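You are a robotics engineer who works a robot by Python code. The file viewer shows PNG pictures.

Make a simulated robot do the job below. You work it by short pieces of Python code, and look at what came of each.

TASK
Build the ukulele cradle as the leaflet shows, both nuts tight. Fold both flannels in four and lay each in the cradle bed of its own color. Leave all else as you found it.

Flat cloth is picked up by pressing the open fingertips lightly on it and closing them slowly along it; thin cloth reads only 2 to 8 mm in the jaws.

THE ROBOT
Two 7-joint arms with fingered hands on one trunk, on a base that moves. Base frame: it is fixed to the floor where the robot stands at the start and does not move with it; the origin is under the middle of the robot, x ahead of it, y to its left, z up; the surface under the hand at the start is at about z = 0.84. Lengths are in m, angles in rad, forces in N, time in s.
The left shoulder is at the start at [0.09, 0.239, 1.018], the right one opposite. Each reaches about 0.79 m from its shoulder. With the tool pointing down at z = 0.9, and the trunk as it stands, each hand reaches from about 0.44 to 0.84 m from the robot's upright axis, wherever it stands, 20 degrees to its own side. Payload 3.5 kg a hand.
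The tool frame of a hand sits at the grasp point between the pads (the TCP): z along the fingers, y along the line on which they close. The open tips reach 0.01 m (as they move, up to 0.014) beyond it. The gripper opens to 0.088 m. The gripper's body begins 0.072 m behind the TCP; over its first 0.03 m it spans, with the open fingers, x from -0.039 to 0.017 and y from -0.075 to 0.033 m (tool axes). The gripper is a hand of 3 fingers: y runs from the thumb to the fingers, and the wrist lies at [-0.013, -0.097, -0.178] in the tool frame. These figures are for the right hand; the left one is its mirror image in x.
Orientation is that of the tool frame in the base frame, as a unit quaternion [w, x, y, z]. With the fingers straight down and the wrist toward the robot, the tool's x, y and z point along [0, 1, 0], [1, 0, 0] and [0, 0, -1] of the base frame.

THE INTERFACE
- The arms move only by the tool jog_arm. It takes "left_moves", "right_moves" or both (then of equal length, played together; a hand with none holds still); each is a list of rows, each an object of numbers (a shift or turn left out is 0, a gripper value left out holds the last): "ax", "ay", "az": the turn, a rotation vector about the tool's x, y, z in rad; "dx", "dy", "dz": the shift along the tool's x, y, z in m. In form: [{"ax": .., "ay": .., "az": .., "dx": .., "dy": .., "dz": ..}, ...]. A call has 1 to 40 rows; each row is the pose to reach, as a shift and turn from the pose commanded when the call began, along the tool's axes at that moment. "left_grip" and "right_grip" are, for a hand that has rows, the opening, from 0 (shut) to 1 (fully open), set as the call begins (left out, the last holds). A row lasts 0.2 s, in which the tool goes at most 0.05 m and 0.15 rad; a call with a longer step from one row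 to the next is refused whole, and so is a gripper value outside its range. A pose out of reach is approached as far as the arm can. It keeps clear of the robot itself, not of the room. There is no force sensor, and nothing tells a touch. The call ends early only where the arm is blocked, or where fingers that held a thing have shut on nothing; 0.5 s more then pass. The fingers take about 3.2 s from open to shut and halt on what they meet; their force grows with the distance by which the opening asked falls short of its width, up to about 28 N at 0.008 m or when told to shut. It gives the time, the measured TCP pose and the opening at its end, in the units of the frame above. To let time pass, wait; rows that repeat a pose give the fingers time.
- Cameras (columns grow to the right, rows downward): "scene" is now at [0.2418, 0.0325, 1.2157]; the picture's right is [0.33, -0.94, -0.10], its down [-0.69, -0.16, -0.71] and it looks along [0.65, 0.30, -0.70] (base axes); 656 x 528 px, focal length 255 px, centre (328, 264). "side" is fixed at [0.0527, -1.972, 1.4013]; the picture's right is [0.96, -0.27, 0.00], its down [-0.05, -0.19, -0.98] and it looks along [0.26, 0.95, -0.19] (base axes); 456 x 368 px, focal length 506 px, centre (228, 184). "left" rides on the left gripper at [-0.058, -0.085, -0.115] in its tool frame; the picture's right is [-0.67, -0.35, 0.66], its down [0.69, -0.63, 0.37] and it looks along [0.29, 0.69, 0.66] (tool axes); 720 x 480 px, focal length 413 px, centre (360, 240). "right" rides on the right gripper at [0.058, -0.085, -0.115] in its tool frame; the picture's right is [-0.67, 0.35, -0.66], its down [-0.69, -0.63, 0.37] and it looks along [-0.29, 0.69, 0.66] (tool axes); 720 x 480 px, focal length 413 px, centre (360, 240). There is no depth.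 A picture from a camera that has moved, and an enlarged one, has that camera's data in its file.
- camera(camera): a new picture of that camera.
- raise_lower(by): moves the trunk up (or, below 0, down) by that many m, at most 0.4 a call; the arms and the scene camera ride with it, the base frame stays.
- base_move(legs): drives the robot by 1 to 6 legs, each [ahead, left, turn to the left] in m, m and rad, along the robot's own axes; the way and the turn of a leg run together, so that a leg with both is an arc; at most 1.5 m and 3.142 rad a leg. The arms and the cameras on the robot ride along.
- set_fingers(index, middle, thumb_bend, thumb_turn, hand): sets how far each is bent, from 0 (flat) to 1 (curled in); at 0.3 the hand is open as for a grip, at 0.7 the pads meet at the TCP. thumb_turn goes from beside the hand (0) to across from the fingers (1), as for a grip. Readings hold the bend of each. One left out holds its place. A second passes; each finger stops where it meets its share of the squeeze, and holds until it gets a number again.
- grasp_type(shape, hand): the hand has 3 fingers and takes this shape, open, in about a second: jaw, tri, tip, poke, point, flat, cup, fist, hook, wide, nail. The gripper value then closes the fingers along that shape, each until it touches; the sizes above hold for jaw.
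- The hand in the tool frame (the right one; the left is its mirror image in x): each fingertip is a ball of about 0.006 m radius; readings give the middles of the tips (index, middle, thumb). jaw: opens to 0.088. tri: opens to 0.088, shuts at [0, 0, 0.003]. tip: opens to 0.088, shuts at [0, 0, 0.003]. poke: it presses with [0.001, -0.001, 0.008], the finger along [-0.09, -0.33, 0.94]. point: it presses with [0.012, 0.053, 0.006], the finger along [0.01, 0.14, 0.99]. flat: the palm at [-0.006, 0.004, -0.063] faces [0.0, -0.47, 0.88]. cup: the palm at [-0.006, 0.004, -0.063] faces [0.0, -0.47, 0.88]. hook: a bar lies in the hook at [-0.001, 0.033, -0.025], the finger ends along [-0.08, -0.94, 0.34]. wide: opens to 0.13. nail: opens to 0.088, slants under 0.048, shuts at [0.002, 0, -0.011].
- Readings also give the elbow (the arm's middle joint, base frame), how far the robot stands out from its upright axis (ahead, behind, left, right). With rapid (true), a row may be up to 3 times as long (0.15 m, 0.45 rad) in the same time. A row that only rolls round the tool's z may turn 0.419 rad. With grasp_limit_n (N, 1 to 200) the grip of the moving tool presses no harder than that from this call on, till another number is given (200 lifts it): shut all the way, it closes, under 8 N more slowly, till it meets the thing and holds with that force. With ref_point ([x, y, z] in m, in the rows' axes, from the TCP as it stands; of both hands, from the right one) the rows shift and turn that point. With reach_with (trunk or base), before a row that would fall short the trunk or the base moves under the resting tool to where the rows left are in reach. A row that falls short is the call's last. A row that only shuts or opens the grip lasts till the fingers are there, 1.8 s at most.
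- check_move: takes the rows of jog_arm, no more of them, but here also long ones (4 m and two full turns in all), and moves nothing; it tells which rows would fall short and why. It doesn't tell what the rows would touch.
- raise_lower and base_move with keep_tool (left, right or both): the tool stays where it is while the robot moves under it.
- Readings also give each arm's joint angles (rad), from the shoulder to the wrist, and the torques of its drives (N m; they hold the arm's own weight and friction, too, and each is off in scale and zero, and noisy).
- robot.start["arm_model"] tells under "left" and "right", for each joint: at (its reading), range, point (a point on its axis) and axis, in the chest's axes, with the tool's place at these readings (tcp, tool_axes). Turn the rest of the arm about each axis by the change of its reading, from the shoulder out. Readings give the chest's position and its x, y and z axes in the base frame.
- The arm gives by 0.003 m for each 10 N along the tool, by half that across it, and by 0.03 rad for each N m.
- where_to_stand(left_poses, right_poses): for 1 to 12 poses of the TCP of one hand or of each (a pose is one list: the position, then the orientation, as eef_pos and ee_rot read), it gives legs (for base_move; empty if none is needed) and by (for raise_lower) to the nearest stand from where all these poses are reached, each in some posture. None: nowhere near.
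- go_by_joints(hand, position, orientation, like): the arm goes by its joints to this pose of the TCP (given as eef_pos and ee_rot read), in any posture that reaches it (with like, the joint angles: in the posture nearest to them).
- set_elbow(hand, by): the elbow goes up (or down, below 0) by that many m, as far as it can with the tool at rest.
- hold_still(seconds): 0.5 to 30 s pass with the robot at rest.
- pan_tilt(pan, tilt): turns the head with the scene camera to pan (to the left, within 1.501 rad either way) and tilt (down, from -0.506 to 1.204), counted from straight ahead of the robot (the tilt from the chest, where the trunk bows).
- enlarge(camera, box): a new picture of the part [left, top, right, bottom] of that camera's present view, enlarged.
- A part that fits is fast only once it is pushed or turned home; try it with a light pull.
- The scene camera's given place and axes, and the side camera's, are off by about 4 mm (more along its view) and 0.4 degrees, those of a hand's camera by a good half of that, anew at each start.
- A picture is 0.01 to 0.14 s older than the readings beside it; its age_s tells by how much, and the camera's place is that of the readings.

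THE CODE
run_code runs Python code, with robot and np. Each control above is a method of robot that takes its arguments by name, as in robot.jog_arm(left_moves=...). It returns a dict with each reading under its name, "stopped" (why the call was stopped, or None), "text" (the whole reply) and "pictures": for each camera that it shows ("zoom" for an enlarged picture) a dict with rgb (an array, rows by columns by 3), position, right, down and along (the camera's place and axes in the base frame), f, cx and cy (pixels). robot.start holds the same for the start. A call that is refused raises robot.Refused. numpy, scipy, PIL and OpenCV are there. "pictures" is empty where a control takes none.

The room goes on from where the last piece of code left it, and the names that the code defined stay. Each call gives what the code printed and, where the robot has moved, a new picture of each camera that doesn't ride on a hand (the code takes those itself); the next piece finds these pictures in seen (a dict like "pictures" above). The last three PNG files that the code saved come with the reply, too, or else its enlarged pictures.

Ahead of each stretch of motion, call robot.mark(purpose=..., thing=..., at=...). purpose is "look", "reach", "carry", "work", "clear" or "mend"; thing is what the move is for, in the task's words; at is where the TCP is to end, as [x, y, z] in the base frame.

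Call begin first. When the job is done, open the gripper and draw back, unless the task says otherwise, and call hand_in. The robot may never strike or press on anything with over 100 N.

Request:
begin()

```text
The code runs in /workdir/runs/start0.
time_s: 0.0
left_eef_pos: [0.348, 0.4391, 1.0399]
left_ee_rot: [0.0, 0.708, 0.706, 0.0]
left_grip_width: 0.0876
left_shape: jaw
left_bend: [0.3, 0.3, 0.3, 0.97]
left_fingertips: [[-0.0044, 0.0497, 0.0023], [0.0099, 0.0497, 0.0026], [0.0005, -0.0501, 0.0019]]
left_joint angles: [-0.595, 1.442, 1.642, 2.142, 2.417, -1.955, 1.035]
left_joint torques: [-0.04, 6.48, 4.46, -2.07, -0.09, 0.21, -0.01]
left_elbow: [0.038, 0.536, 1.042]
right_eef_pos: [0.548, -0.3781, 1.0282]
right_ee_rot: [-0.001, 0.707, 0.707, -0.001]
right_grip_width: 0.0876
right_shape: jaw
right_bend: [0.3, 0.3, 0.3, 0.97]
right_fingertips: [[0.0048, 0.0488, 0.0032], [-0.0089, 0.05, 0.0038], [-0.0006, -0.0502, 0.0013]]
right_joint angles: [1.248, 1.66, -0.38, 1.812, 2.059, -1.768, 1.098]
right_joint torques: [6.86, 6.64, 4.72, -0.24, -0.13, 0.11, -0.03]
right_elbow: [0.224, -0.515, 1.078]
trunk travel left (down, up): [-0.111, 0.343]
robot x, y, heading: [0.0021, -0.0023, 0.004]
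stands out: [0.61, 0.24, 0.6, 0.58]
chest position: [0.0651, 0.0002, 1.0222]
chest axes: [[0.9516, -0.0001, -0.3074], [0.0, 1.0, -0.0002], [0.3074, 0.0002, 0.9516]]
head pan, tilt: [0.349, 0.487]
at 0 s; pictures: scene, side
```

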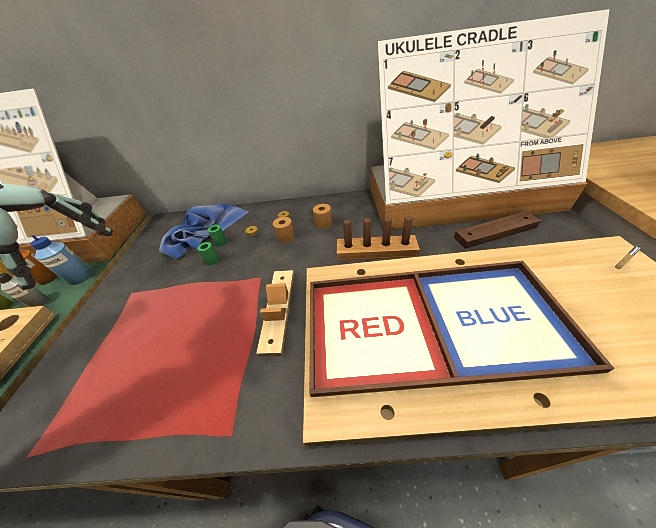

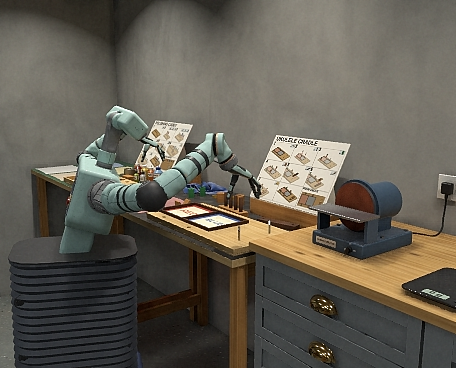

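```python
from PIL import Image
import json
def save(p,name):
    Image.fromarray(p['rgb']).save(name)
print(robot.start.keys())
r=robot.enlarge(camera='scene',box=[370,0,620,205]); save(r['pictures']['zoom'],'a.png')
print({k:v for k,v in r['pictures']['zoom'].items() if k!='rgb'}, r['pictures']['zoom']['rgb'].shape)
print(json.dumps(robot.start['arm_model'],default=lambda o:o.tolist()))
```

```text
dict_keys(['stopped', 'text', 'time_s', 'left_eef_pos', 'left_ee_rot', 'left_grip_width', 'left_shape', 'left_bend', 'left_fingertips', 'left_joint angles', 'left_joint torques', 'left_elbow', 'right_eef_pos', 'right_ee_rot', 'right_grip_width', 'right_shape', 'right_bend', 'right_fingertips', 'right_joint angles', 'right_joint torques', 'right_elbow', 'trunk travel left (down, up)', 'robot x, y, heading', 'stands out', 'chest position', 'chest axes', 'head pan, tilt', 'pictures', 'arm_model'])
{'position': array([0.2418, 0.0325, 1.2157]), 'right': array([ 0.3251, -0.9399, -0.1048]), 'down': array([-0.6903, -0.16  , -0.7056]), 'along': array([ 0.6464,  0.3017, -0.7008]), 'f': 656.0, 'cx': -102.1, 'cy': 680.0, 'age_s': 0.038} (528, 656, 3)
{"left": {"at": [-0.59586, 1.44164, 1.64288, 2.14152, 2.41728, -1.95494, 1.03498], "range": [[-1.15192, 2.96706], [-0.40143, 2.56563], [-2.56563, 2.56563], [0.03491, 2.51327], [-2.86234, 2.86234], [-2.86234, 2.86234], [-3.00197, 3.00197]], "point": [[0.0366, 0.1728, 0.0005], [0.0254, 0.2392, 0.0038], [0.0044, 0.3269, -0.0017], [-0.032, 0.5361, 0.0109], [0.0153, 0.5268, 0.0938], [0.1129, 0.4515, 0.2442], [0.1579, 0.4515, 0.2127]], "axis": [[0.0009, -0.9553, -0.2957], [0.8292, 0.166, -0.5337], [0.2334, -0.9705, 0.0608], [0.8637, 0.1782, -0.4715], [-0.502, 0.3874, -0.7733], [-0.8369, -0.4408, -0.3243], [-0.8199, 0.0007, 0.5726]], "slides": [false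, false, false, false, false, false, false], "tcp": [0.2601, 0.4387, 0.1051], "tool_axes": [[0.0013, 1.0, 0.0006], [0.9507, -0.0014, 0.3102], [0.3102, 0.0001, -0.9507]]}, "right": {"at": [1.24756, 1.65946, -0.38013, 1.81183, 2.05896, -1.76749, 1.09781], "range": [[-1.15192, 2.96706], [-0.40143, 2.56563], [-2.56563, 2.56563], [0.03491, 2.51327], [-2.86234, 2.86234], [-2.86234, 2.86234], [-3.00197, 3.00197]], "point": [[0.0367, -0.1732, 0.0004], [0.0555, -0.2366, 0.0135], [0.0734, -0.3227, 0.0339], [0.1336, -0.5151, 0.102], [0.1958, -0.4923, 0.1713], [0.3068, -0.3913, 0.2949], [0.3518, -0.3913, 0.2634]], "axis": [[-0.0008, -0.9554, 0.2953], [-0.3148, -0.2801, -0.9069], [0.1982, -0.9538, 0.2257], [-0.7452, 0.0029, 0.6669], [0.571, 0.5194, 0.6358], [0.8517, -0.395, 0.3444], [0.8193, 0.0005, -0.5734]], "slides": [false, false, false, false, false, false, false], "tcp": [0.4539, -0.3785, 0.1558], "tool_axes": [[0.0001, 1.0, 0.001], [0.951, -0.0005, 0.3093], [0.3093, 0.0009, -0.951]]}}
at 0 s; pictures: a.png
```

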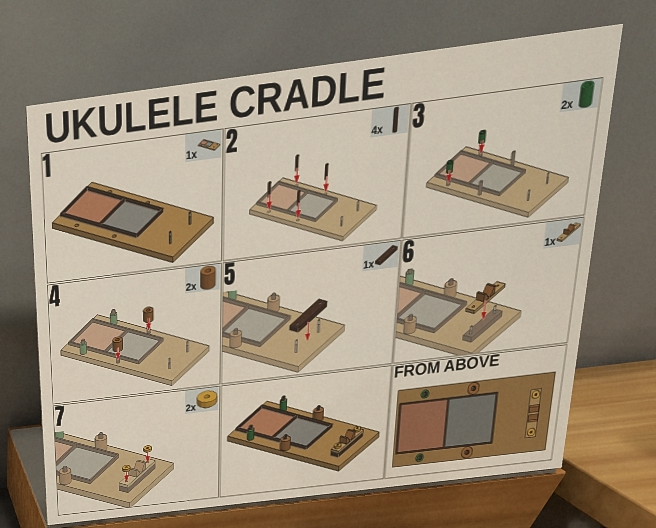

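```python
def zoom(cam,box,name):
    r=robot.enlarge(camera=cam,box=box); p=r['pictures']['zoom']; save(p,name); return p
zoom('scene',[450,25,610,110],'a.png')
zoom('scene',[385,85,525,205],'b.png')
zoom('scene',[480,75,600,195],'c.png')
```

```text
at 0 s; pictures: a.png, b.png, c.png
```

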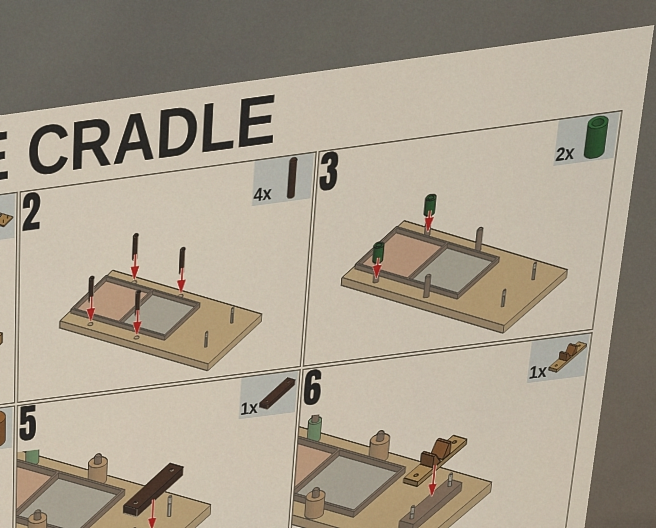

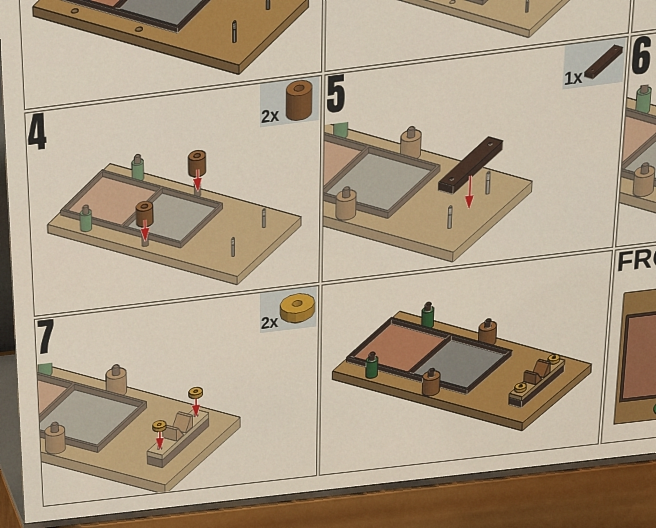

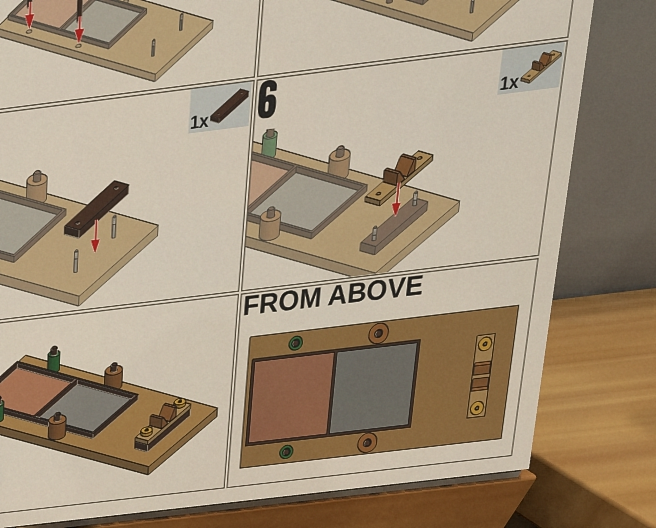

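```python
Z1=zoom('scene',[150,180,350,290],'a.png')
Z2=zoom('scene',[320,190,560,290],'b.png')
Z3=zoom('scene',[220,255,360,370],'c.png')
```

```text
at 0 s; pictures: a.png, b.png, c.png
```

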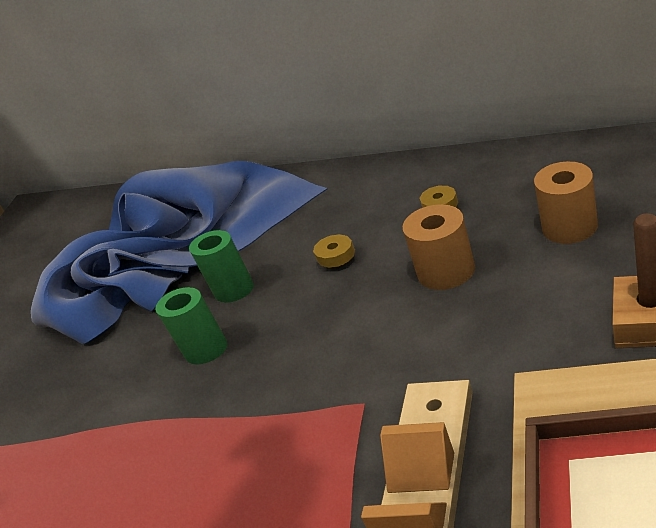

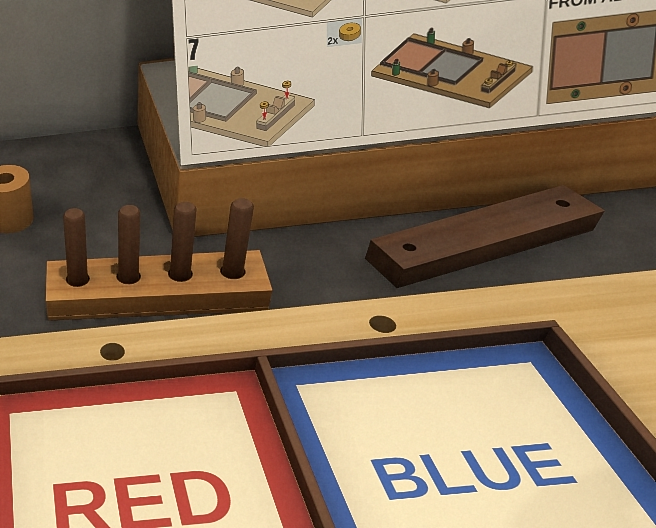

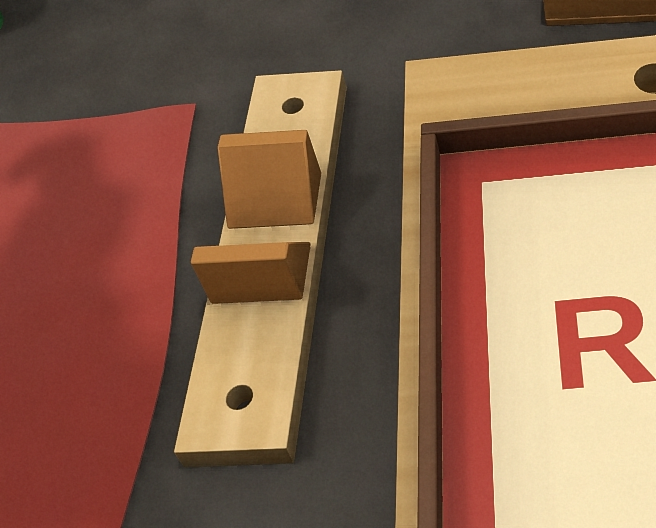

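```python
def cam(c,name=None):
    r=robot.camera(camera=c); p=r['pictures'][c]
    if name: save(p,name)
    return p
L0=cam('left','a.png'); R0=cam('right','b.png'); S0=cam('scene'); SD0=cam('side')
zoom('side',[130,120,330,280],'c.png')
for p in (L0,R0,S0,SD0): print({k:v for k,v in p.items() if k!='rgb'})
```

```text
{'position': array([0.2612, 0.3806, 1.1542]), 'right': array([-0.3501, -0.6689, -0.6558]), 'down': array([-0.6284,  0.6869, -0.3652]), 'along': array([ 0.6948,  0.2842, -0.6608]), 'f': 413.2, 'cx': 360.0, 'cy': 240.0, 'age_s': 0.027}
{'position': array([ 0.4617, -0.3201,  1.143 ]), 'right': array([ 0.3489, -0.671 ,  0.6542]), 'down': array([-0.6306, -0.6844, -0.3658]), 'along': array([ 0.6933, -0.285 , -0.6619]), 'f': 413.2, 'cx': 360.0, 'cy': 240.0, 'age_s': 0.025}
{'position': array([0.2418, 0.0325, 1.2157]), 'right': array([ 0.3251, -0.9399, -0.1048]), 'down': array([-0.6903, -0.16  , -0.7056]), 'along': array([ 0.6464,  0.3017, -0.7008]), 'f': 254.7, 'cx': 328.0, 'cy': 264.0, 'age_s': 0.038}
{'position': array([ 0.0527, -1.972 ,  1.4013]), 'right': array([ 0.9637, -0.267 ,  0.    ]), 'down': array([-0.0517, -0.1865, -0.9811]), 'along': array([ 0.262 ,  0.9455, -0.1935]), 'f': 505.5, 'cx': 228.0, 'cy': 184.0, 'age_s': 0.046}
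at 0 s; pictures: a.png, b.png, c.png
```

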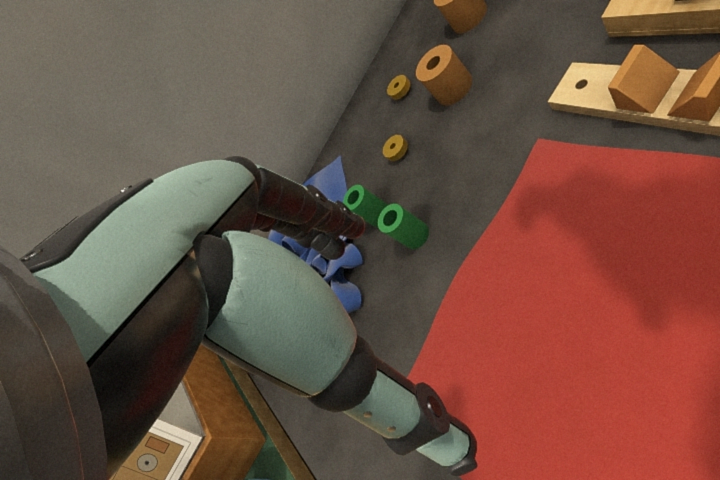

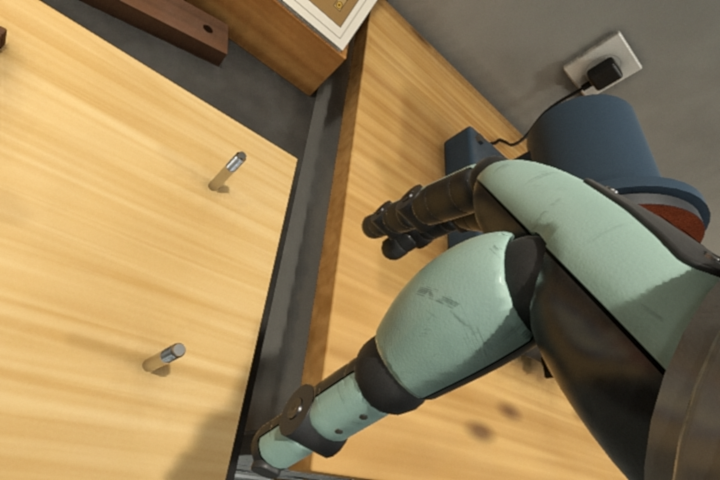

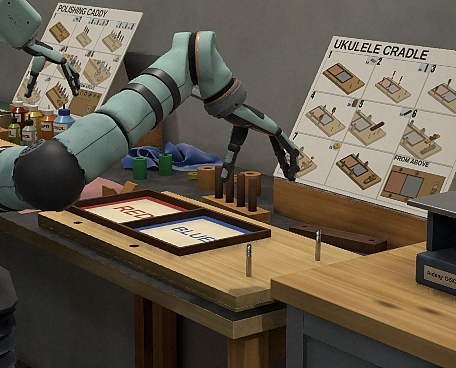

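```python
import cv2
from scipy.spatial.transform import Rotation as Rot
from scipy.optimize import least_squares
np.set_printoptions(precision=4,suppress=True,linewidth=160)
def ray(p,u,v):
    d=p['along']+p['right']*(u-p['cx'])/p['f']+p['down']*(v-p['cy'])/p['f']
    return np.array(p['position']),d/np.linalg.norm(d)
def onz(p,u,v,z):
    o,d=ray(p,u,v); return o+d*(z-o[2])/d[2]
def proj(p,X):
    d=np.array(X)-p['position']; z=d@p['along']
    return np.stack([p['cx']+p['f']*(d@p['right'])/z,p['cy']+p['f']*(d@p['down'])/z],-1)
def tri(obs):
    A=np.zeros((3,3));b=np.zeros(3);rs=[]
    for p,u,v in obs:
        o,d=ray(p,u,v);M=np.eye(3)-np.outer(d,d);A+=M;b+=M@o;rs.append((o,M))
    X=np.linalg.solve(A,b)
    return X,np.array([np.linalg.norm(M@(X-o)) for o,M in rs])
ZL1=zoom('left',[330,0,630,260],'a.png')
ZR1=zoom('right',[120,130,320,400],'b.png')
ZSD=zoom('side',[190,190,300,260],'c.png')
print(ZL1['rgb'].shape,ZR1['rgb'].shape,ZSD['rgb'].shape)
```

```text
(480, 720, 3) (480, 720, 3) (368, 456, 3)
at 0 s; pictures: a.png, b.png, c.png
```

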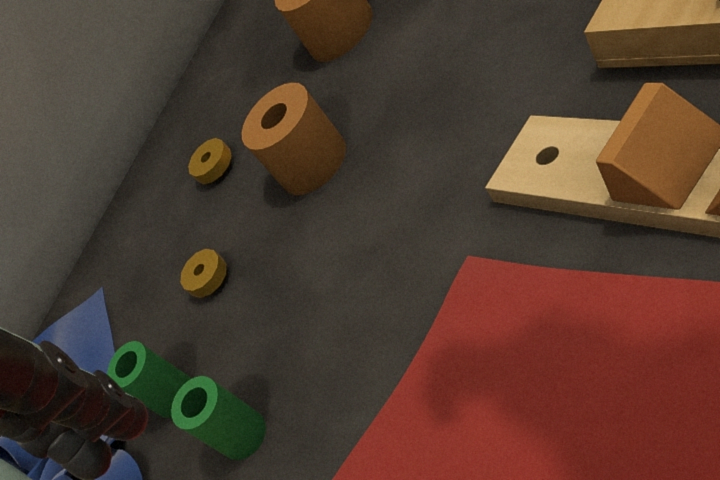

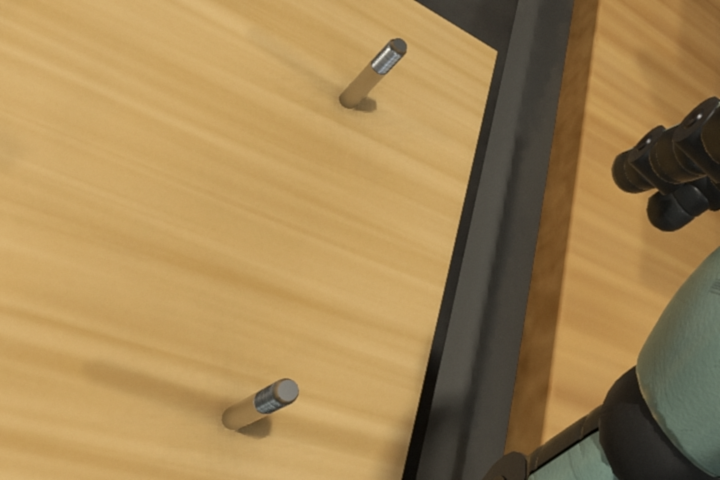

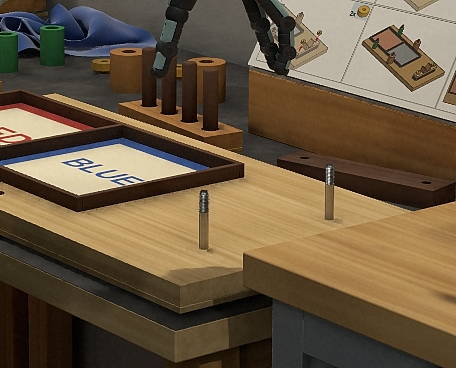

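```python
pairs={'greenA':((179,301),(195,402)),'greenB':((210,243),(127,363)),'nut1':((333,246),(199,269)),'nut2':((438,196),(205,157)),
'roll1':((433,222),(273,116)),'resthole':((434,405),(547,155)),'redc':((364,404),(468,256)),'boardc':((515,374),(585,33)),'bluec':((327,188),(102,288))}
for k,(a,b) in pairs.items(): print(k,*tri([(Z1,*a),(ZL1,*b)]))
print('studfar top',*tri([(ZR1,398,46),(ZSD,329,165)]))
print('studfar base',*tri([(ZR1,348,100),(ZSD,329,219)]))
print('studnear top',*tri([(ZR1,287,390),(ZSD,204,191)]))
print('studnear base',*tri([(ZR1,234,418),(ZSD,204,249)]))
Z4=zoom('scene',[556,220,656,300],'a.png')
Z5=zoom('scene',[290,330,656,460],'b.png')
```

```text
greenA [0.5394 0.4588 0.8819] [0.0005 0.0005]
greenB [0.5999 0.4788 0.8828] [0.0004 0.0004]
nut1 [0.6489 0.4161 0.8525] [0.0004 0.0004]
nut2 [0.7255 0.3641 0.8533] [0.001 0.001]
roll1 [0.6536 0.3247 0.8839] [0.0006 0.0006]
resthole [0.5191 0.2652 0.852 ] [0.0003 0.0003]
redc [0.5174 0.3171 0.841 ] [0.0003 0.0003]
boardc [0.5424 0.2188 0.8665] [0.0003 0.0003]
bluec [0.7363 0.4805 0.8395] [0.0004 0.0004]
studfar top [ 0.6701 -0.3064  0.9183] [0.0006 0.0006]
studfar base [ 0.6712 -0.3063  0.8693] [0.0009 0.0009]
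studnear top [ 0.5412 -0.3569  0.9184] [0.0007 0.0007]
studnear base [ 0.5415 -0.3571  0.868 ] [0.0008 0.0008]
at 0 s; pictures: a.png, b.png
```

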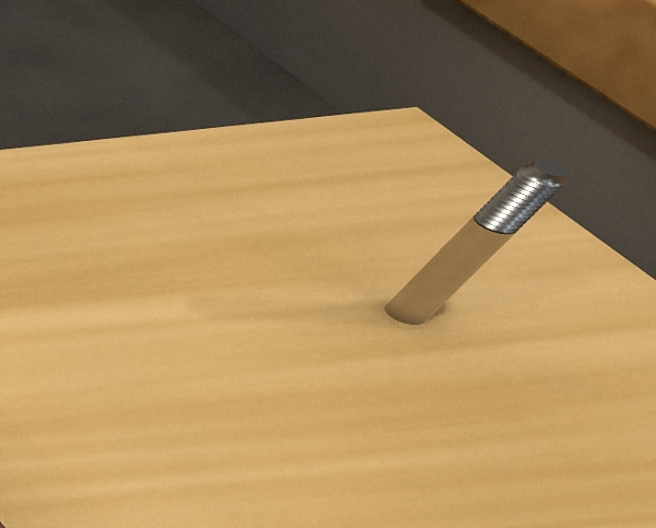

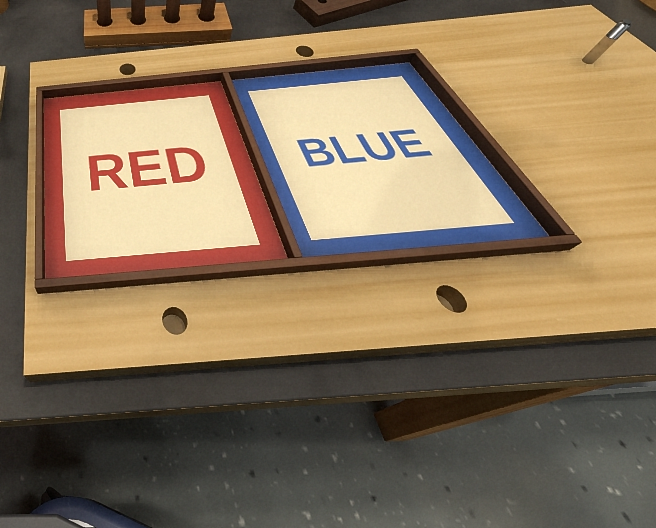

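```python
def ortho(p,z,xr,yr,res=0.001,name=None,grid=0.05):
    xs=np.arange(xr[1],xr[0],-res); ys=np.arange(yr[1],yr[0],-res)
    X,Y=np.meshgrid(xs,ys,indexing='ij'); P=np.stack([X,Y,np.full_like(X,z)],-1)
    uv=proj(p,P).astype(np.float32)
    im=cv2.remap(np.ascontiguousarray(p['rgb']),uv[...,0]-0.5,uv[...,1]-0.5,cv2.INTER_CUBIC)
    if grid:
        for x in np.arange(np.ceil(xr[0]/grid)*grid,xr[1],grid):
            r=int(round((xr[1]-x)/res)); cv2.line(im,(0,r),(im.shape[1],r),(255,255,0),1) if abs(x*10-round(x*10))<1e-6 or grid<0.05 else None; cv2.putText(im,'%.2f'%x,(2,r-2),0,0.35,(255,255,255),1)
        for y in np.arange(np.ceil(yr[0]/grid)*grid,yr[1],grid):
            c=int(round((yr[1]-y)/res)); cv2.line(im,(c,0),(c,im.shape[0]),(255,255,0),1) if abs(y*10-round(y*10))<1e-6 or grid<0.05 else None; cv2.putText(im,'%.2f'%y,(c+2,10),0,0.35,(255,255,255),1)
    if name: Image.fromarray(im).save(name)
    return im
ortho(S0,0.84,(0.1,0.95),(-0.5,0.8),0.001,'a.png')
ortho(S0,0.867,(0.2,0.8),(-0.5,0.3),0.001,'b.png')
for k,uv in {'hRfar':(127.5,69),'hBfar':(304,51),'hRnear':(174.5,320),'hBnear':(451,298),'c1':(31,62),'c2':(24,375),'c3':(590,5)}.items(): print(k,onz(Z5,*uv,0.867))
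```

```text
hRfar [0.5578 0.1151 0.867 ]
hBfar [ 0.6236 -0.0525  0.867 ]
hRnear [0.3405 0.0293 0.867 ]
hBnear [ 0.4069 -0.1387  0.867 ]
c1 [0.5437 0.2187 0.867 ]
c2 [0.2803 0.1149 0.867 ]
c3 [ 0.7545 -0.3217  0.867 ]
at 0 s; pictures: a.png, b.png
```

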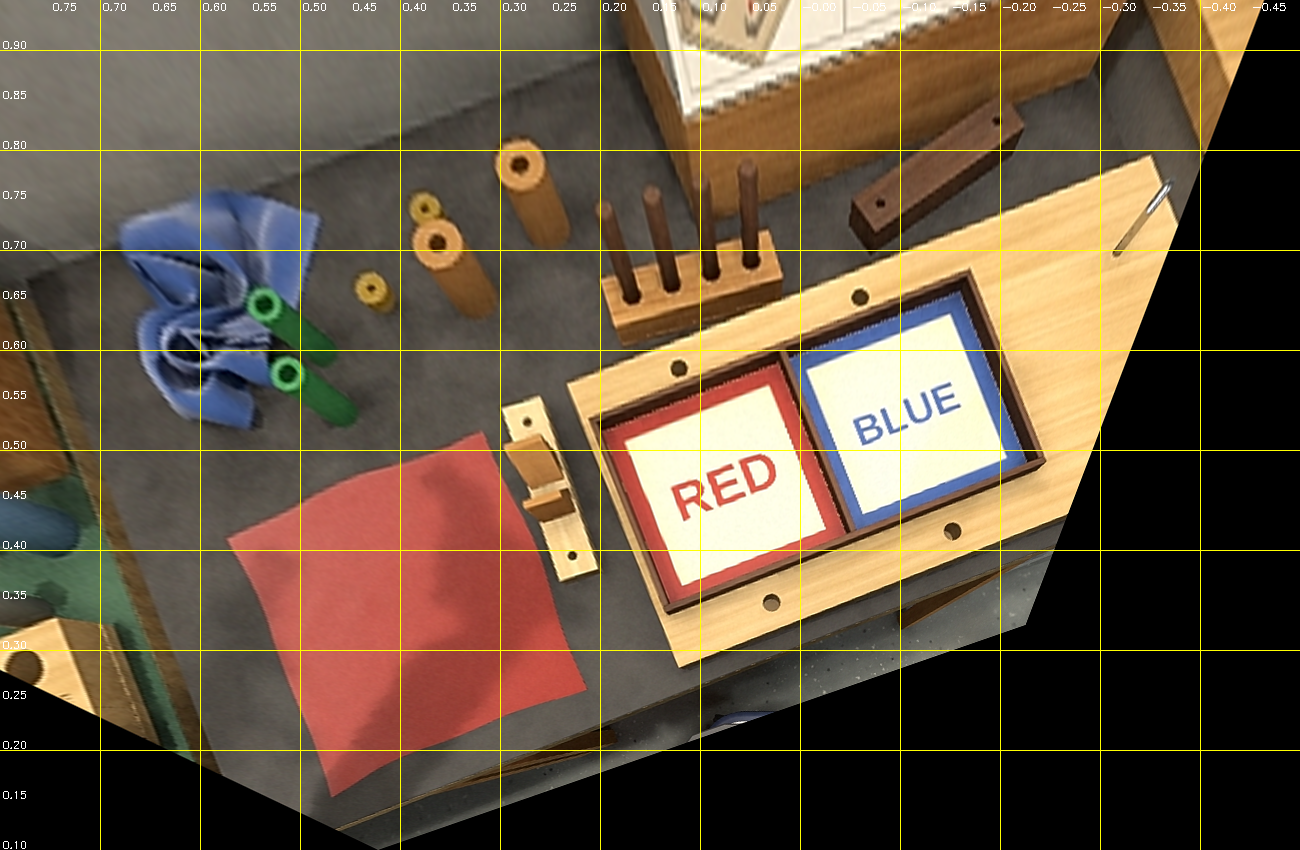

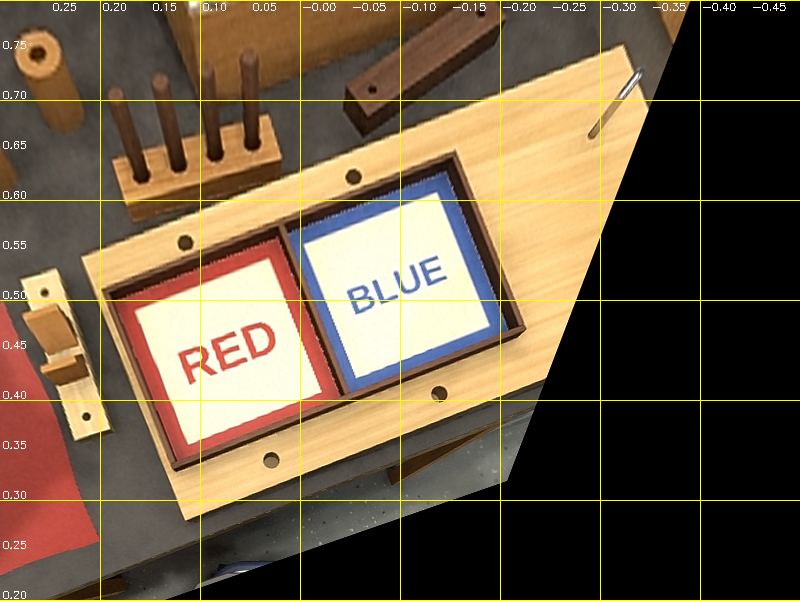

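```python
Zd=zoom('scene',[325,200,434,288],'a.png')
Zh1=zoom('scene',[333,368,442,456],'b.png')
Zh2=zoom('scene',[440,200,549,288],'c.png')
Zh3=zoom('scene',[490,356,599,444],'d.png')
print(Zd['f'])
```

```text
1528.1
at 0 s; pictures: b.png, c.png, d.png
```

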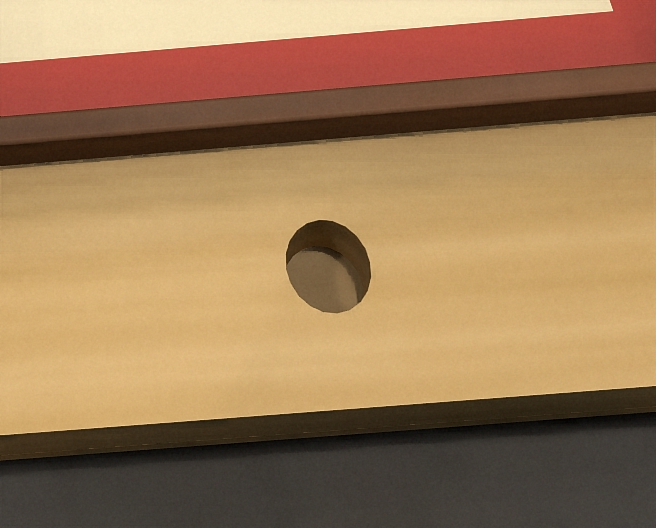

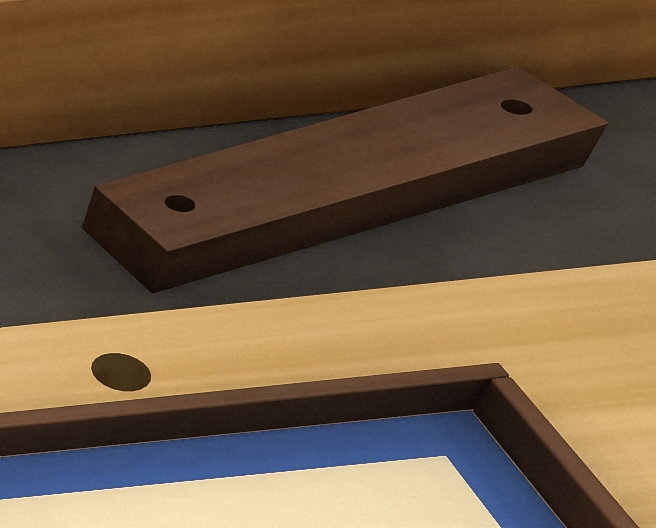

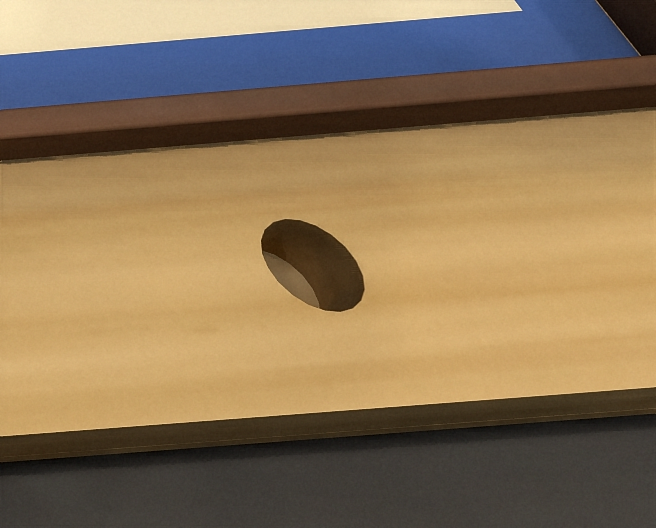

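View /workdir/runs/start0/a.png

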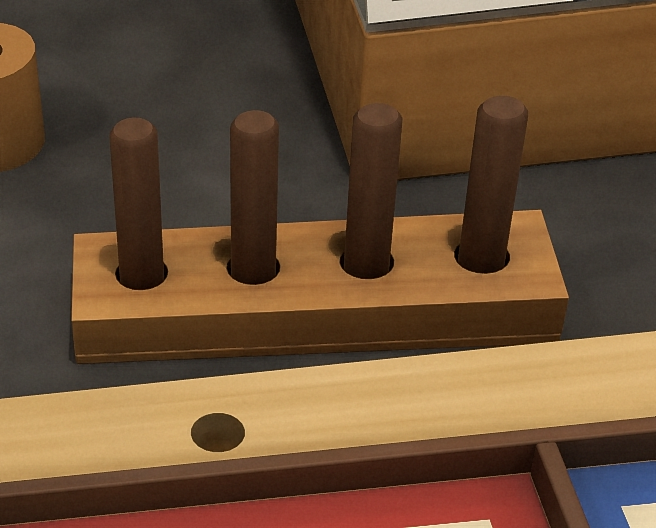

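```python
def height(p,base_uv,top_uv,zb):
    B=onz(p,*base_uv,zb); o,d=ray(p,*top_uv)
    t=((B-o)[:2]@d[:2])/(d[:2]@d[:2]); T=o+t*d
    return B,T
print('rack',height(Zd,(75,362),(72,320),0.84),height(Zd,(560,340),(568,297),0.84))
for b,t in [((141,273),(133,128)),((253,268),(254,122)),((367,262),(378,116)),((482,258),(503,107))]:
    print(height(Zd,b,t,0.866))
print('spacer',height(Zh2,(154,292),(167,250),0.84),height(Zh2,(585,166),(607,125),0.84))
for uv in [(95,187),(167,250),(607,125),(520,67),(179.5,203),(516,107)]: print(onz(Zh2,*uv,0.862))
print('board',height(Z5,(26,384),(24,375),0.84))
ZSD2=zoom('side',[205,185,281,246],'a.png')
TH=0.374
U=np.array([np.cos(TH),np.sin(TH),0]);V=np.array([-np.sin(TH),np.cos(TH),0])
def uv_(X): X=np.array(X); return np.array([X@U,X@V,X[2]])
def xy_(u,v,z): return u*U+v*V+np.array([0,0,z])
```

```text
rack (array([0.6033, 0.1783, 0.84  ]), array([0.6035, 0.1778, 0.8601])) (array([0.6509, 0.0187, 0.84  ]), array([0.6509, 0.0188, 0.8597]))
(array([0.6258, 0.1592, 0.866 ]), array([0.626 , 0.1587, 0.9272]))
(array([0.6365, 0.1221, 0.866 ]), array([0.6365, 0.1219, 0.927 ]))
(array([0.6476, 0.085 , 0.866 ]), array([0.6476, 0.0849, 0.9263]))
(array([0.6576, 0.0481, 0.866 ]), array([0.6576, 0.0482, 0.9275]))
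spacer (array([ 0.6956, -0.0706,  0.84  ]), array([ 0.6957, -0.0699,  0.8586])) (array([ 0.7959, -0.2128,  0.84  ]), array([ 0.7961, -0.2123,  0.8576]))
[ 0.7215 -0.047   0.862 ]
[ 0.6914 -0.0689  0.862 ]
[ 0.7893 -0.2093  0.862 ]
[ 0.8217 -0.1886  0.862 ]
[ 0.7178 -0.0735  0.862 ]
[ 0.7954 -0.1834  0.862 ]
board (array([0.2789, 0.118 , 0.84  ]), array([0.2812, 0.1169, 0.8586]))
at 0 s; pictures: a.png
```

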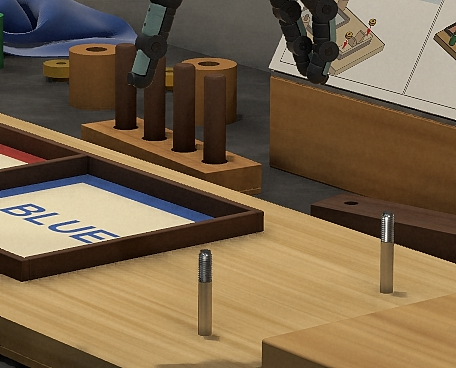

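```python
AM=robot.start['arm_model']
ST=robot.start
def q2R(q): return Rot.from_quat([q[1],q[2],q[3],q[0]]).as_matrix()
def R2q(R):
    q=Rot.from_matrix(R).as_quat(); return [float(q[3]),float(q[0]),float(q[1]),float(q[2])]
def Rz(a): return Rot.from_rotvec([0,0,a]).as_matrix()
R_DOWN=np.array([[0,1,0],[1,0,0],[0,0,-1.]]).T
def Rd(yaw,pitch=0,roll=0):
    # yaw: heading of tool y (thumb->fingers); pitch>0: fingers lean forward (toward tool y)
    return Rz(yaw)@R_DOWN@Rot.from_rotvec([-pitch,0,0]).as_matrix()@Rot.from_rotvec([0,roll,0]).as_matrix()
def rodr(a,t):
    K=np.array([[0,-a[2],a[1]],[a[2],0,-a[0]],[-a[1],a[0],0]]); return np.eye(3)+np.sin(t)*K+(1-np.cos(t))*K@K
for h in AM:
    m=AM[h]; m['A']=np.array(m['axis'])/np.linalg.norm(m['axis'],axis=1)[:,None]; m['P']=np.array(m['point']); m['rng']=np.array(m['range']); m['q0']=np.array(m['at'])
    m['Rt']=Rot.from_matrix(np.array(m['tool_axes']).T).as_matrix()
def fk(h,q,full=False):
    m=AM[h];R=np.eye(3);t=np.zeros(3);pts=[];axs=[]
    for i in range(7):
        pts.append(R@m['P'][i]+t);axs.append(R@m['A'][i])
        Ri=rodr(m['A'][i],q[i]-m['q0'][i]); ti=m['P'][i]-Ri@m['P'][i]
        t=R@ti+t;R=R@Ri
    p=R@np.array(m['tcp'])+t;Rr=R@m['Rt']
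    return (p,Rr,np.array(pts),np.array(axs)) if full else (p,Rr)
def chest(st): return np.array(st['chest position']),np.array(st['chest axes']).T
c0,C0=chest(ST)
for h in ('left','right'):
    p,R=fk(h,ST[h+'_joint angles']); print(c0+C0@p,R2q(C0@R))
def ik(h,p,R,q,c,C,it=60):
    m=AM[h];pl=C.T@(np.array(p)-c);Rl=C.T@R;q=np.array(q,float);lo=m['rng'][:,0]+0.03;hi=m['rng'][:,1]-0.03
    for k in range(it):
        pp,RR,P,A=fk(h,q,True)
        e=np.r_[pl-pp,0.3*Rot.from_matrix(Rl@RR.T).as_rotvec()]
        if np.linalg.norm(e)<2e-4: break
        J=np.r_[np.cross(A,pp-P).T,0.3*A.T]
        w=np.ones(7)
        for _ in range(2):
            Jw=J*w;dq=w*(Jw.T@np.linalg.solve(Jw@Jw.T+1e-4*np.eye(6),e))
            bad=((q<=lo+1e-6)&(dq<0))|((q>=hi-1e-6)&(dq>0))
            if not bad.any():break
            w[bad]=0
        s=min(1,0.3/max(abs(dq).max(),1e-9));q=np.clip(q+s*dq,lo,hi)
    return q,np.linalg.norm(e)
def stand_chest(x,y,hd,dz=0):
    return np.array([x,y,0])+Rz(hd)@(c0-np.array([0,0,0]))+[0,0,dz],Rz(hd)@C0
# yaw ranges reachable from present stand
pts={'rack':(0.645,0.10,0.905),'hRf':(0.558,0.115,0.92),'hBf':(0.624,-0.052,0.92),'hRn':(0.34,0.029,0.92),'hBn':(0.407,-0.139,0.92),'studf':(0.67,-0.306,0.91),'studn':(0.541,-0.357,0.91),'spacer':(0.76,-0.13,0.85),
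'gA':(0.539,0.459,0.87),'gB':(0.6,0.479,0.87),'r1':(0.654,0.325,0.87),'r2':(0.73,0.255,0.87),'n1':(0.649,0.416,0.845),'n2':(0.7255,0.364,0.845),'rest':(0.45,0.24,0.85)}
def scan(h,names,c,C):
    for k in names:
        s=''
        for yaw in np.radians(np.arange(-150,151,15)):
            q,e=ik(h,pts[k],Rd(yaw),AM[h]['q0'],c,C,40); s+=('#' if e<1e-3 else '.') 
        print('%6s'%k,h,s[:10],s[10],s[11:])
scan('right',pts,c0,C0);scan('left',pts,c0,C0)
```

```text
[0.345  0.4387 1.0421] [0.0008550353773897705, 0.7078458535606003, 0.7063654705473499, 0.0011569485683725386]
[ 0.5448 -0.3785  1.0313] [0.000853401772870556, 0.7073743156931516, 0.7068380698769559, 0.0008900425153704206]
  rack right ........## # ######....
   hRf right ......#### # #########.
   hBf right .....##### # ########..
   hRn right .........# # ##########
   hBn right .......#.. . ...#####..
 studf right ...####### # ######....
 studn right ....###### # ######....
spacer right .......### # ###.......
    gA right .......... . ..........
    gB right .......... . ..........
    r1 right .......... . ..........
    r2 right .......... . ..........
    n1 right .......... . ..........
    n2 right .......... . ..........
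  rest right ........## # #########.
  rack left .......... . ..........
   hRf left .......... . ..........
   hBf left .......... . ..........
   hRn left .......... . ..........
   hBn left .......... . ..........
 studf left .......... . ..........
 studn left .......... . ..........
spacer left .......... . ..........
    gA left .......### # #######...
    gB left .........# # ######....
    r1 left ........## # #.........
    r2 left .......... . ..........
    n1 left .........# # ###.......
    n2 left .......... . ..........
  rest left ....###### # ###.......
at 0 s; pictures: none, as the robot has not moved
```

```python
from scipy.spatial.transform import Slerp
LAST=dict(ST)
CMD={'right':(np.array(ST['right_eef_pos']),Rd(0)),'left':(np.array(ST['left_eef_pos']),Rd(0))}
def meas(h,st=None):
    st=st or LAST; return np.array(st[h+'_eef_pos']),q2R(st[h+'_ee_rot'])
def sync(h=None):
    for k in ([h] if h else ['left','right']): CMD[k]=meas(k)
def rows_from(h,poses):
    p0,R0=CMD[h]
    return [dict(zip(('dx','dy','dz','ax','ay','az'),map(float,np.r_[R0.T@(np.array(p)-p0),Rot.from_matrix(R0.T@R).as_rotvec()]))) for p,R in poses]
def check(h,poses):
    r=robot.check_move(**{h+'_moves':rows_from(h,poses)}); return r['text']
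def path(h,wps,v=0.04,w=0.13,blend=1.6,n=None,start=None):
    # wps: (p,R[,v]); returns poses sampled per row, corners blended
    p0,R0=start or CMD[h];P=[np.array(p0)];Rs=[R0];T=[0.]
    for wp in wps:
        p=np.array(wp[0],float);R=Rs[-1] if wp[1] is None else wp[1];vv=wp[2] if len(wp)>2 else v
        d=max(np.linalg.norm(p-P[-1])/vv,np.linalg.norm(Rot.from_matrix(Rs[-1].T@R).as_rotvec())/w,1e-3)
        P.append(p);Rs.append(R);T.append(T[-1]+d)
    P=np.array(P);T=np.array(T);N=max(1,int(np.ceil(T[-1]+blend-1e-6)))
    if n: N=max(N,n)
    if T[-1]>0: T=T*max(N-blend,0.2)/T[-1]
    sl=Slerp(T,Rot.from_matrix(np.array(Rs)));out=[]
    for k in range(1,N+1):
        ts=np.clip(k-np.linspace(0,blend,9),0,T[-1])
        if k==N: out.append((P[-1],Rs[-1]));break
        out.append((np.array([np.interp(ts,T,P[:,i]).mean() for i in range(3)]),sl(ts).mean().as_matrix()))
    return out
def report(r,hs):
    for h in hs:
        p,R=meas(h,r);pc,Rc=CMD[h]
        print(h,'t=%.1f'%r['time_s'],'p',p,'err mm',np.round((p-pc)*1000,1),'rot',np.round(Rot.from_matrix(R@Rc.T).as_rotvec(),3),'w',r[h+'_grip_width'],'q',r[h+'_joint angles'])
    if r['stopped']: print('STOPPED',r['stopped'])
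def play(poses,grip=None,quiet=False,**kw):
    # poses: {hand:[(p,R)]}
    global LAST
    a=dict(kw)
    for h in poses:
        a[h+'_moves']=rows_from(h,poses[h])
        if grip and grip.get(h) is not None: a[h+'_grip']=float(grip[h])
    r=robot.jog_arm(**a);LAST=r
    for h in poses: CMD[h]=(np.array(poses[h][-1][0]),poses[h][-1][1])
    if not quiet or r['stopped']: report(r,poses)
    if r['stopped']:
        print(r['text'])
        for h in poses: sync(h)
    return r
def go(h,wps,grip=None,v=0.04,w=0.13,blend=1.6,n=None,quiet=False,**kw):
    return play({h:path(h,wps,v,w,blend,n)},{h:grip},quiet,**kw)
def go2(wl,wr,gl=None,gr=None,v=0.04,w=0.13,blend=1.6,n=None,**kw):
    N=max(len(path('left',wl,v,w,blend,n)),len(path('right',wr,v,w,blend,n)))
    return play({'left':path('left',wl,v,w,blend,N),'right':path('right',wr,v,w,blend,N)},{'left':gl,'right':gr},**kw)
def gripto(h,g,n=1,**kw): return play({h:[CMD[h]]*n},{h:g},**kw)
d2r=np.radians
y0=d2r(16)
print(check('right',[((0.654,0.048,0.98),Rd(y0)),((0.654,0.048,0.905),Rd(y0)),((0.624,-0.052,0.905),Rd(y0)),((0.623,0.159,0.905),Rd(y0)),((0.558,0.115,0.905),Rd(y0))]))
for yy in (20,45,70,90):
    print(yy,check('right',[((0.6,0.1,0.98),Rd(y0)),((0.34,0.029,0.98),Rd(d2r(yy))),((0.34,0.029,0.905),Rd(d2r(yy))),((0.407,-0.139,0.98),Rd(d2r(yy))),((0.407,-0.139,0.905),Rd(d2r(yy)))]))
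print('legs',onz(S0,228,492,0),onz(S0,503,472,0))
```

```text
every row is in reach
right fingertips at the last pose, as now bent (base frame): [[0.603, 0.133, 0.905], [0.608, 0.12, 0.904], [0.509, 0.101, 0.906]]
20 right hand would fall short: row 2, 4, 5 (row 2: the arm would meet the robot's body; short by 0.014 m and 0.0 rad; another posture of the arm reaches the last pose; with reach_with the robot looks for a place from which the rows are in reach)
right fingertips at the last pose, as now bent (base frame): [[0.45, -0.118, 0.905], [0.456, -0.13, 0.904], [0.359, -0.156, 0.906]]
45 every row is in reach
right fingertips at the last pose, as now bent (base frame): [[0.437, -0.101, 0.905], [0.448, -0.11, 0.904], [0.37, -0.174, 0.906]]
70 every row is in reach
right fingertips at the last pose, as now bent (base frame): [[0.418, -0.091, 0.905], [0.431, -0.095, 0.904], [0.389, -0.186, 0.906]]
90 every row is in reach
right fingertips at the last pose, as now bent (base frame): [[0.401, -0.09, 0.905], [0.415, -0.089, 0.904], [0.406, -0.189, 0.906]]
legs [0.1484 0.5291 0.    ] [ 0.5176 -0.3953  0.    ]
at 0 s; pictures: scene, side
```

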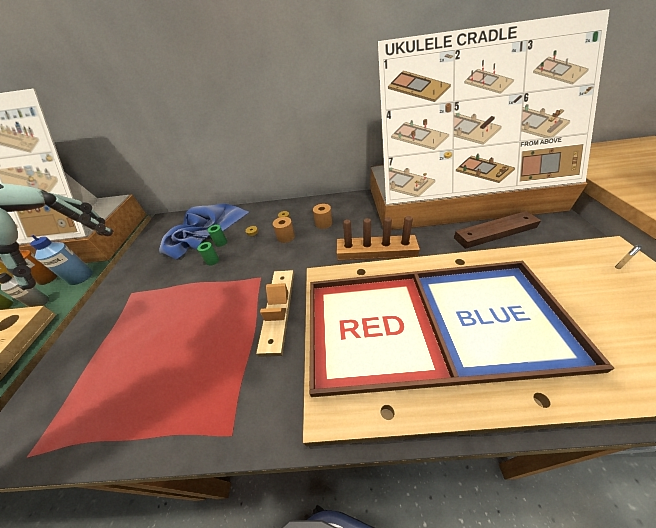

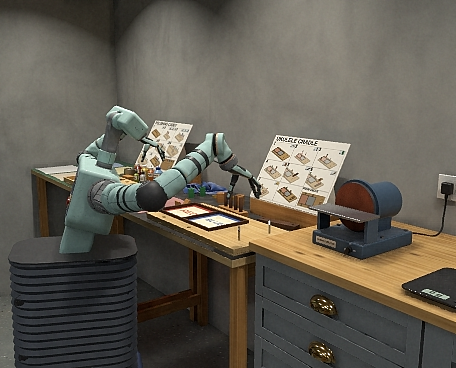

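```python
robot.mark(purpose='reach',thing='first dowel',at=[0.654,0.048,0.905])
go('right',[((0.615,-0.10,0.99),Rd(d2r(11)))],grip=0.5)
R1=cam('right','a.png')
go('right',[((0.652,0.048,0.955),Rd(d2r(16)))])
R2=cam('right','b.png'); print(LAST['right_fingertips'])
```

```text
right t=2.9 p [ 0.614  -0.1009  0.9915] err mm [-1.  -0.9  1.5] rot [ 0.003  0.    -0.002] w 0.0434 q [1.73, 0.906, -0.794, 1.705, 1.784, -1.984, 1.534]
right t=4.5 p [0.6506 0.047  0.9563] err mm [-1.4 -1.   1.3] rot [-0.006  0.002  0.   ] w 0.0437 q [1.845, 0.464, -0.897, 1.279, 1.534, -1.826, 1.396]
[[0.0054, 0.029, 0.0031], [-0.0089, 0.0282, 0.0027], [0.0004, -0.0291, 0.0016]]
at 5 s; pictures: scene, side, a.png, b.png
```

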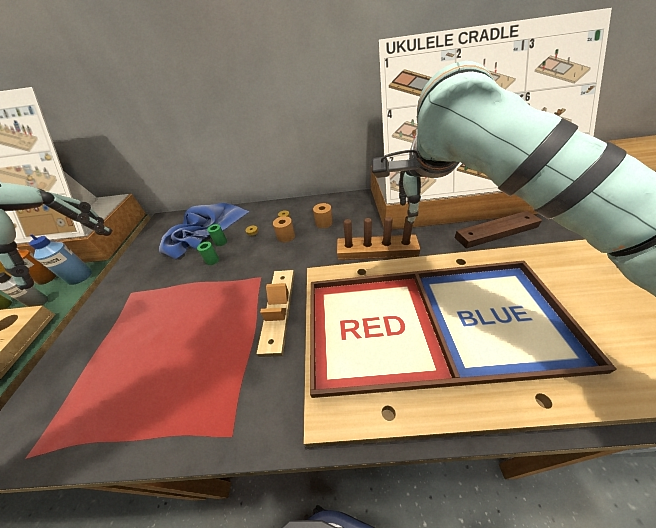

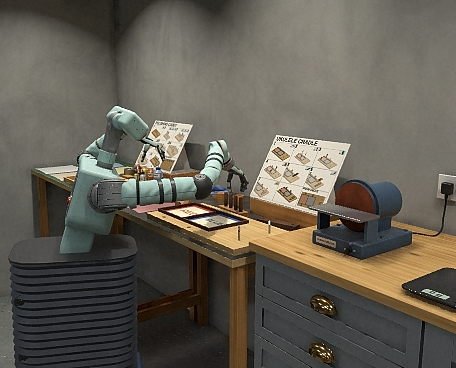

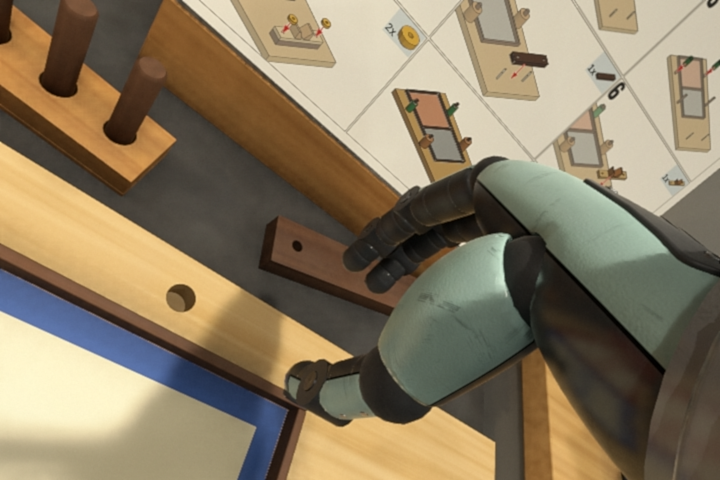

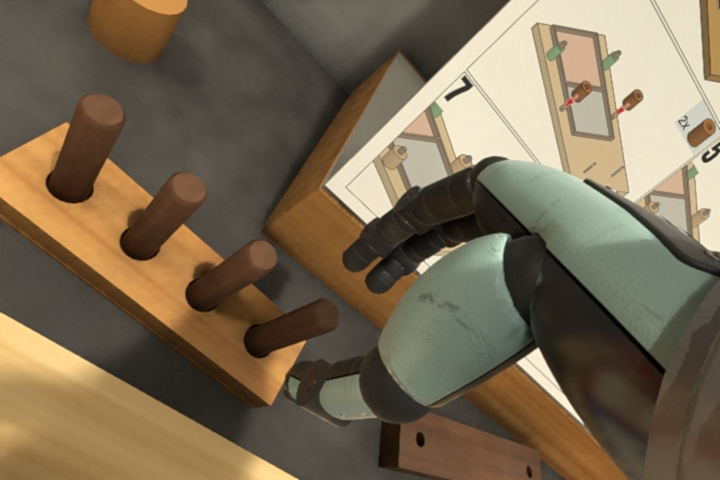

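```python
R2z=zoom('right',[0,70,480,420],'a.png')
R2z2=zoom('right',[220,230,430,430],'b.png')
S2z=zoom('scene',[325,180,434,268],'c.png')
print({k:v for k,v in S2z.items() if k!='rgb'}); print(LAST['chest position'],LAST['chest axes'],LAST['robot x, y, heading'])
```

```text
{'position': array([0.2432, 0.0344, 1.2148]), 'right': array([ 0.3248, -0.94  , -0.1039]), 'down': array([-0.6914, -0.1611, -0.7042]), 'along': array([ 0.6453,  0.3006, -0.7023]), 'f': 1528.1, 'cx': 19.0, 'cy': 504.0, 'age_s': 0.022}
[0.0661, 0.0018, 1.0215] [[0.9511, -0.0006, -0.309], [0.0001, 1.0, -0.0018], [0.309, 0.0016, 0.9511]] [0.0021, -0.0023, 0.004]
at 5 s; pictures: a.png, b.png, c.png
```

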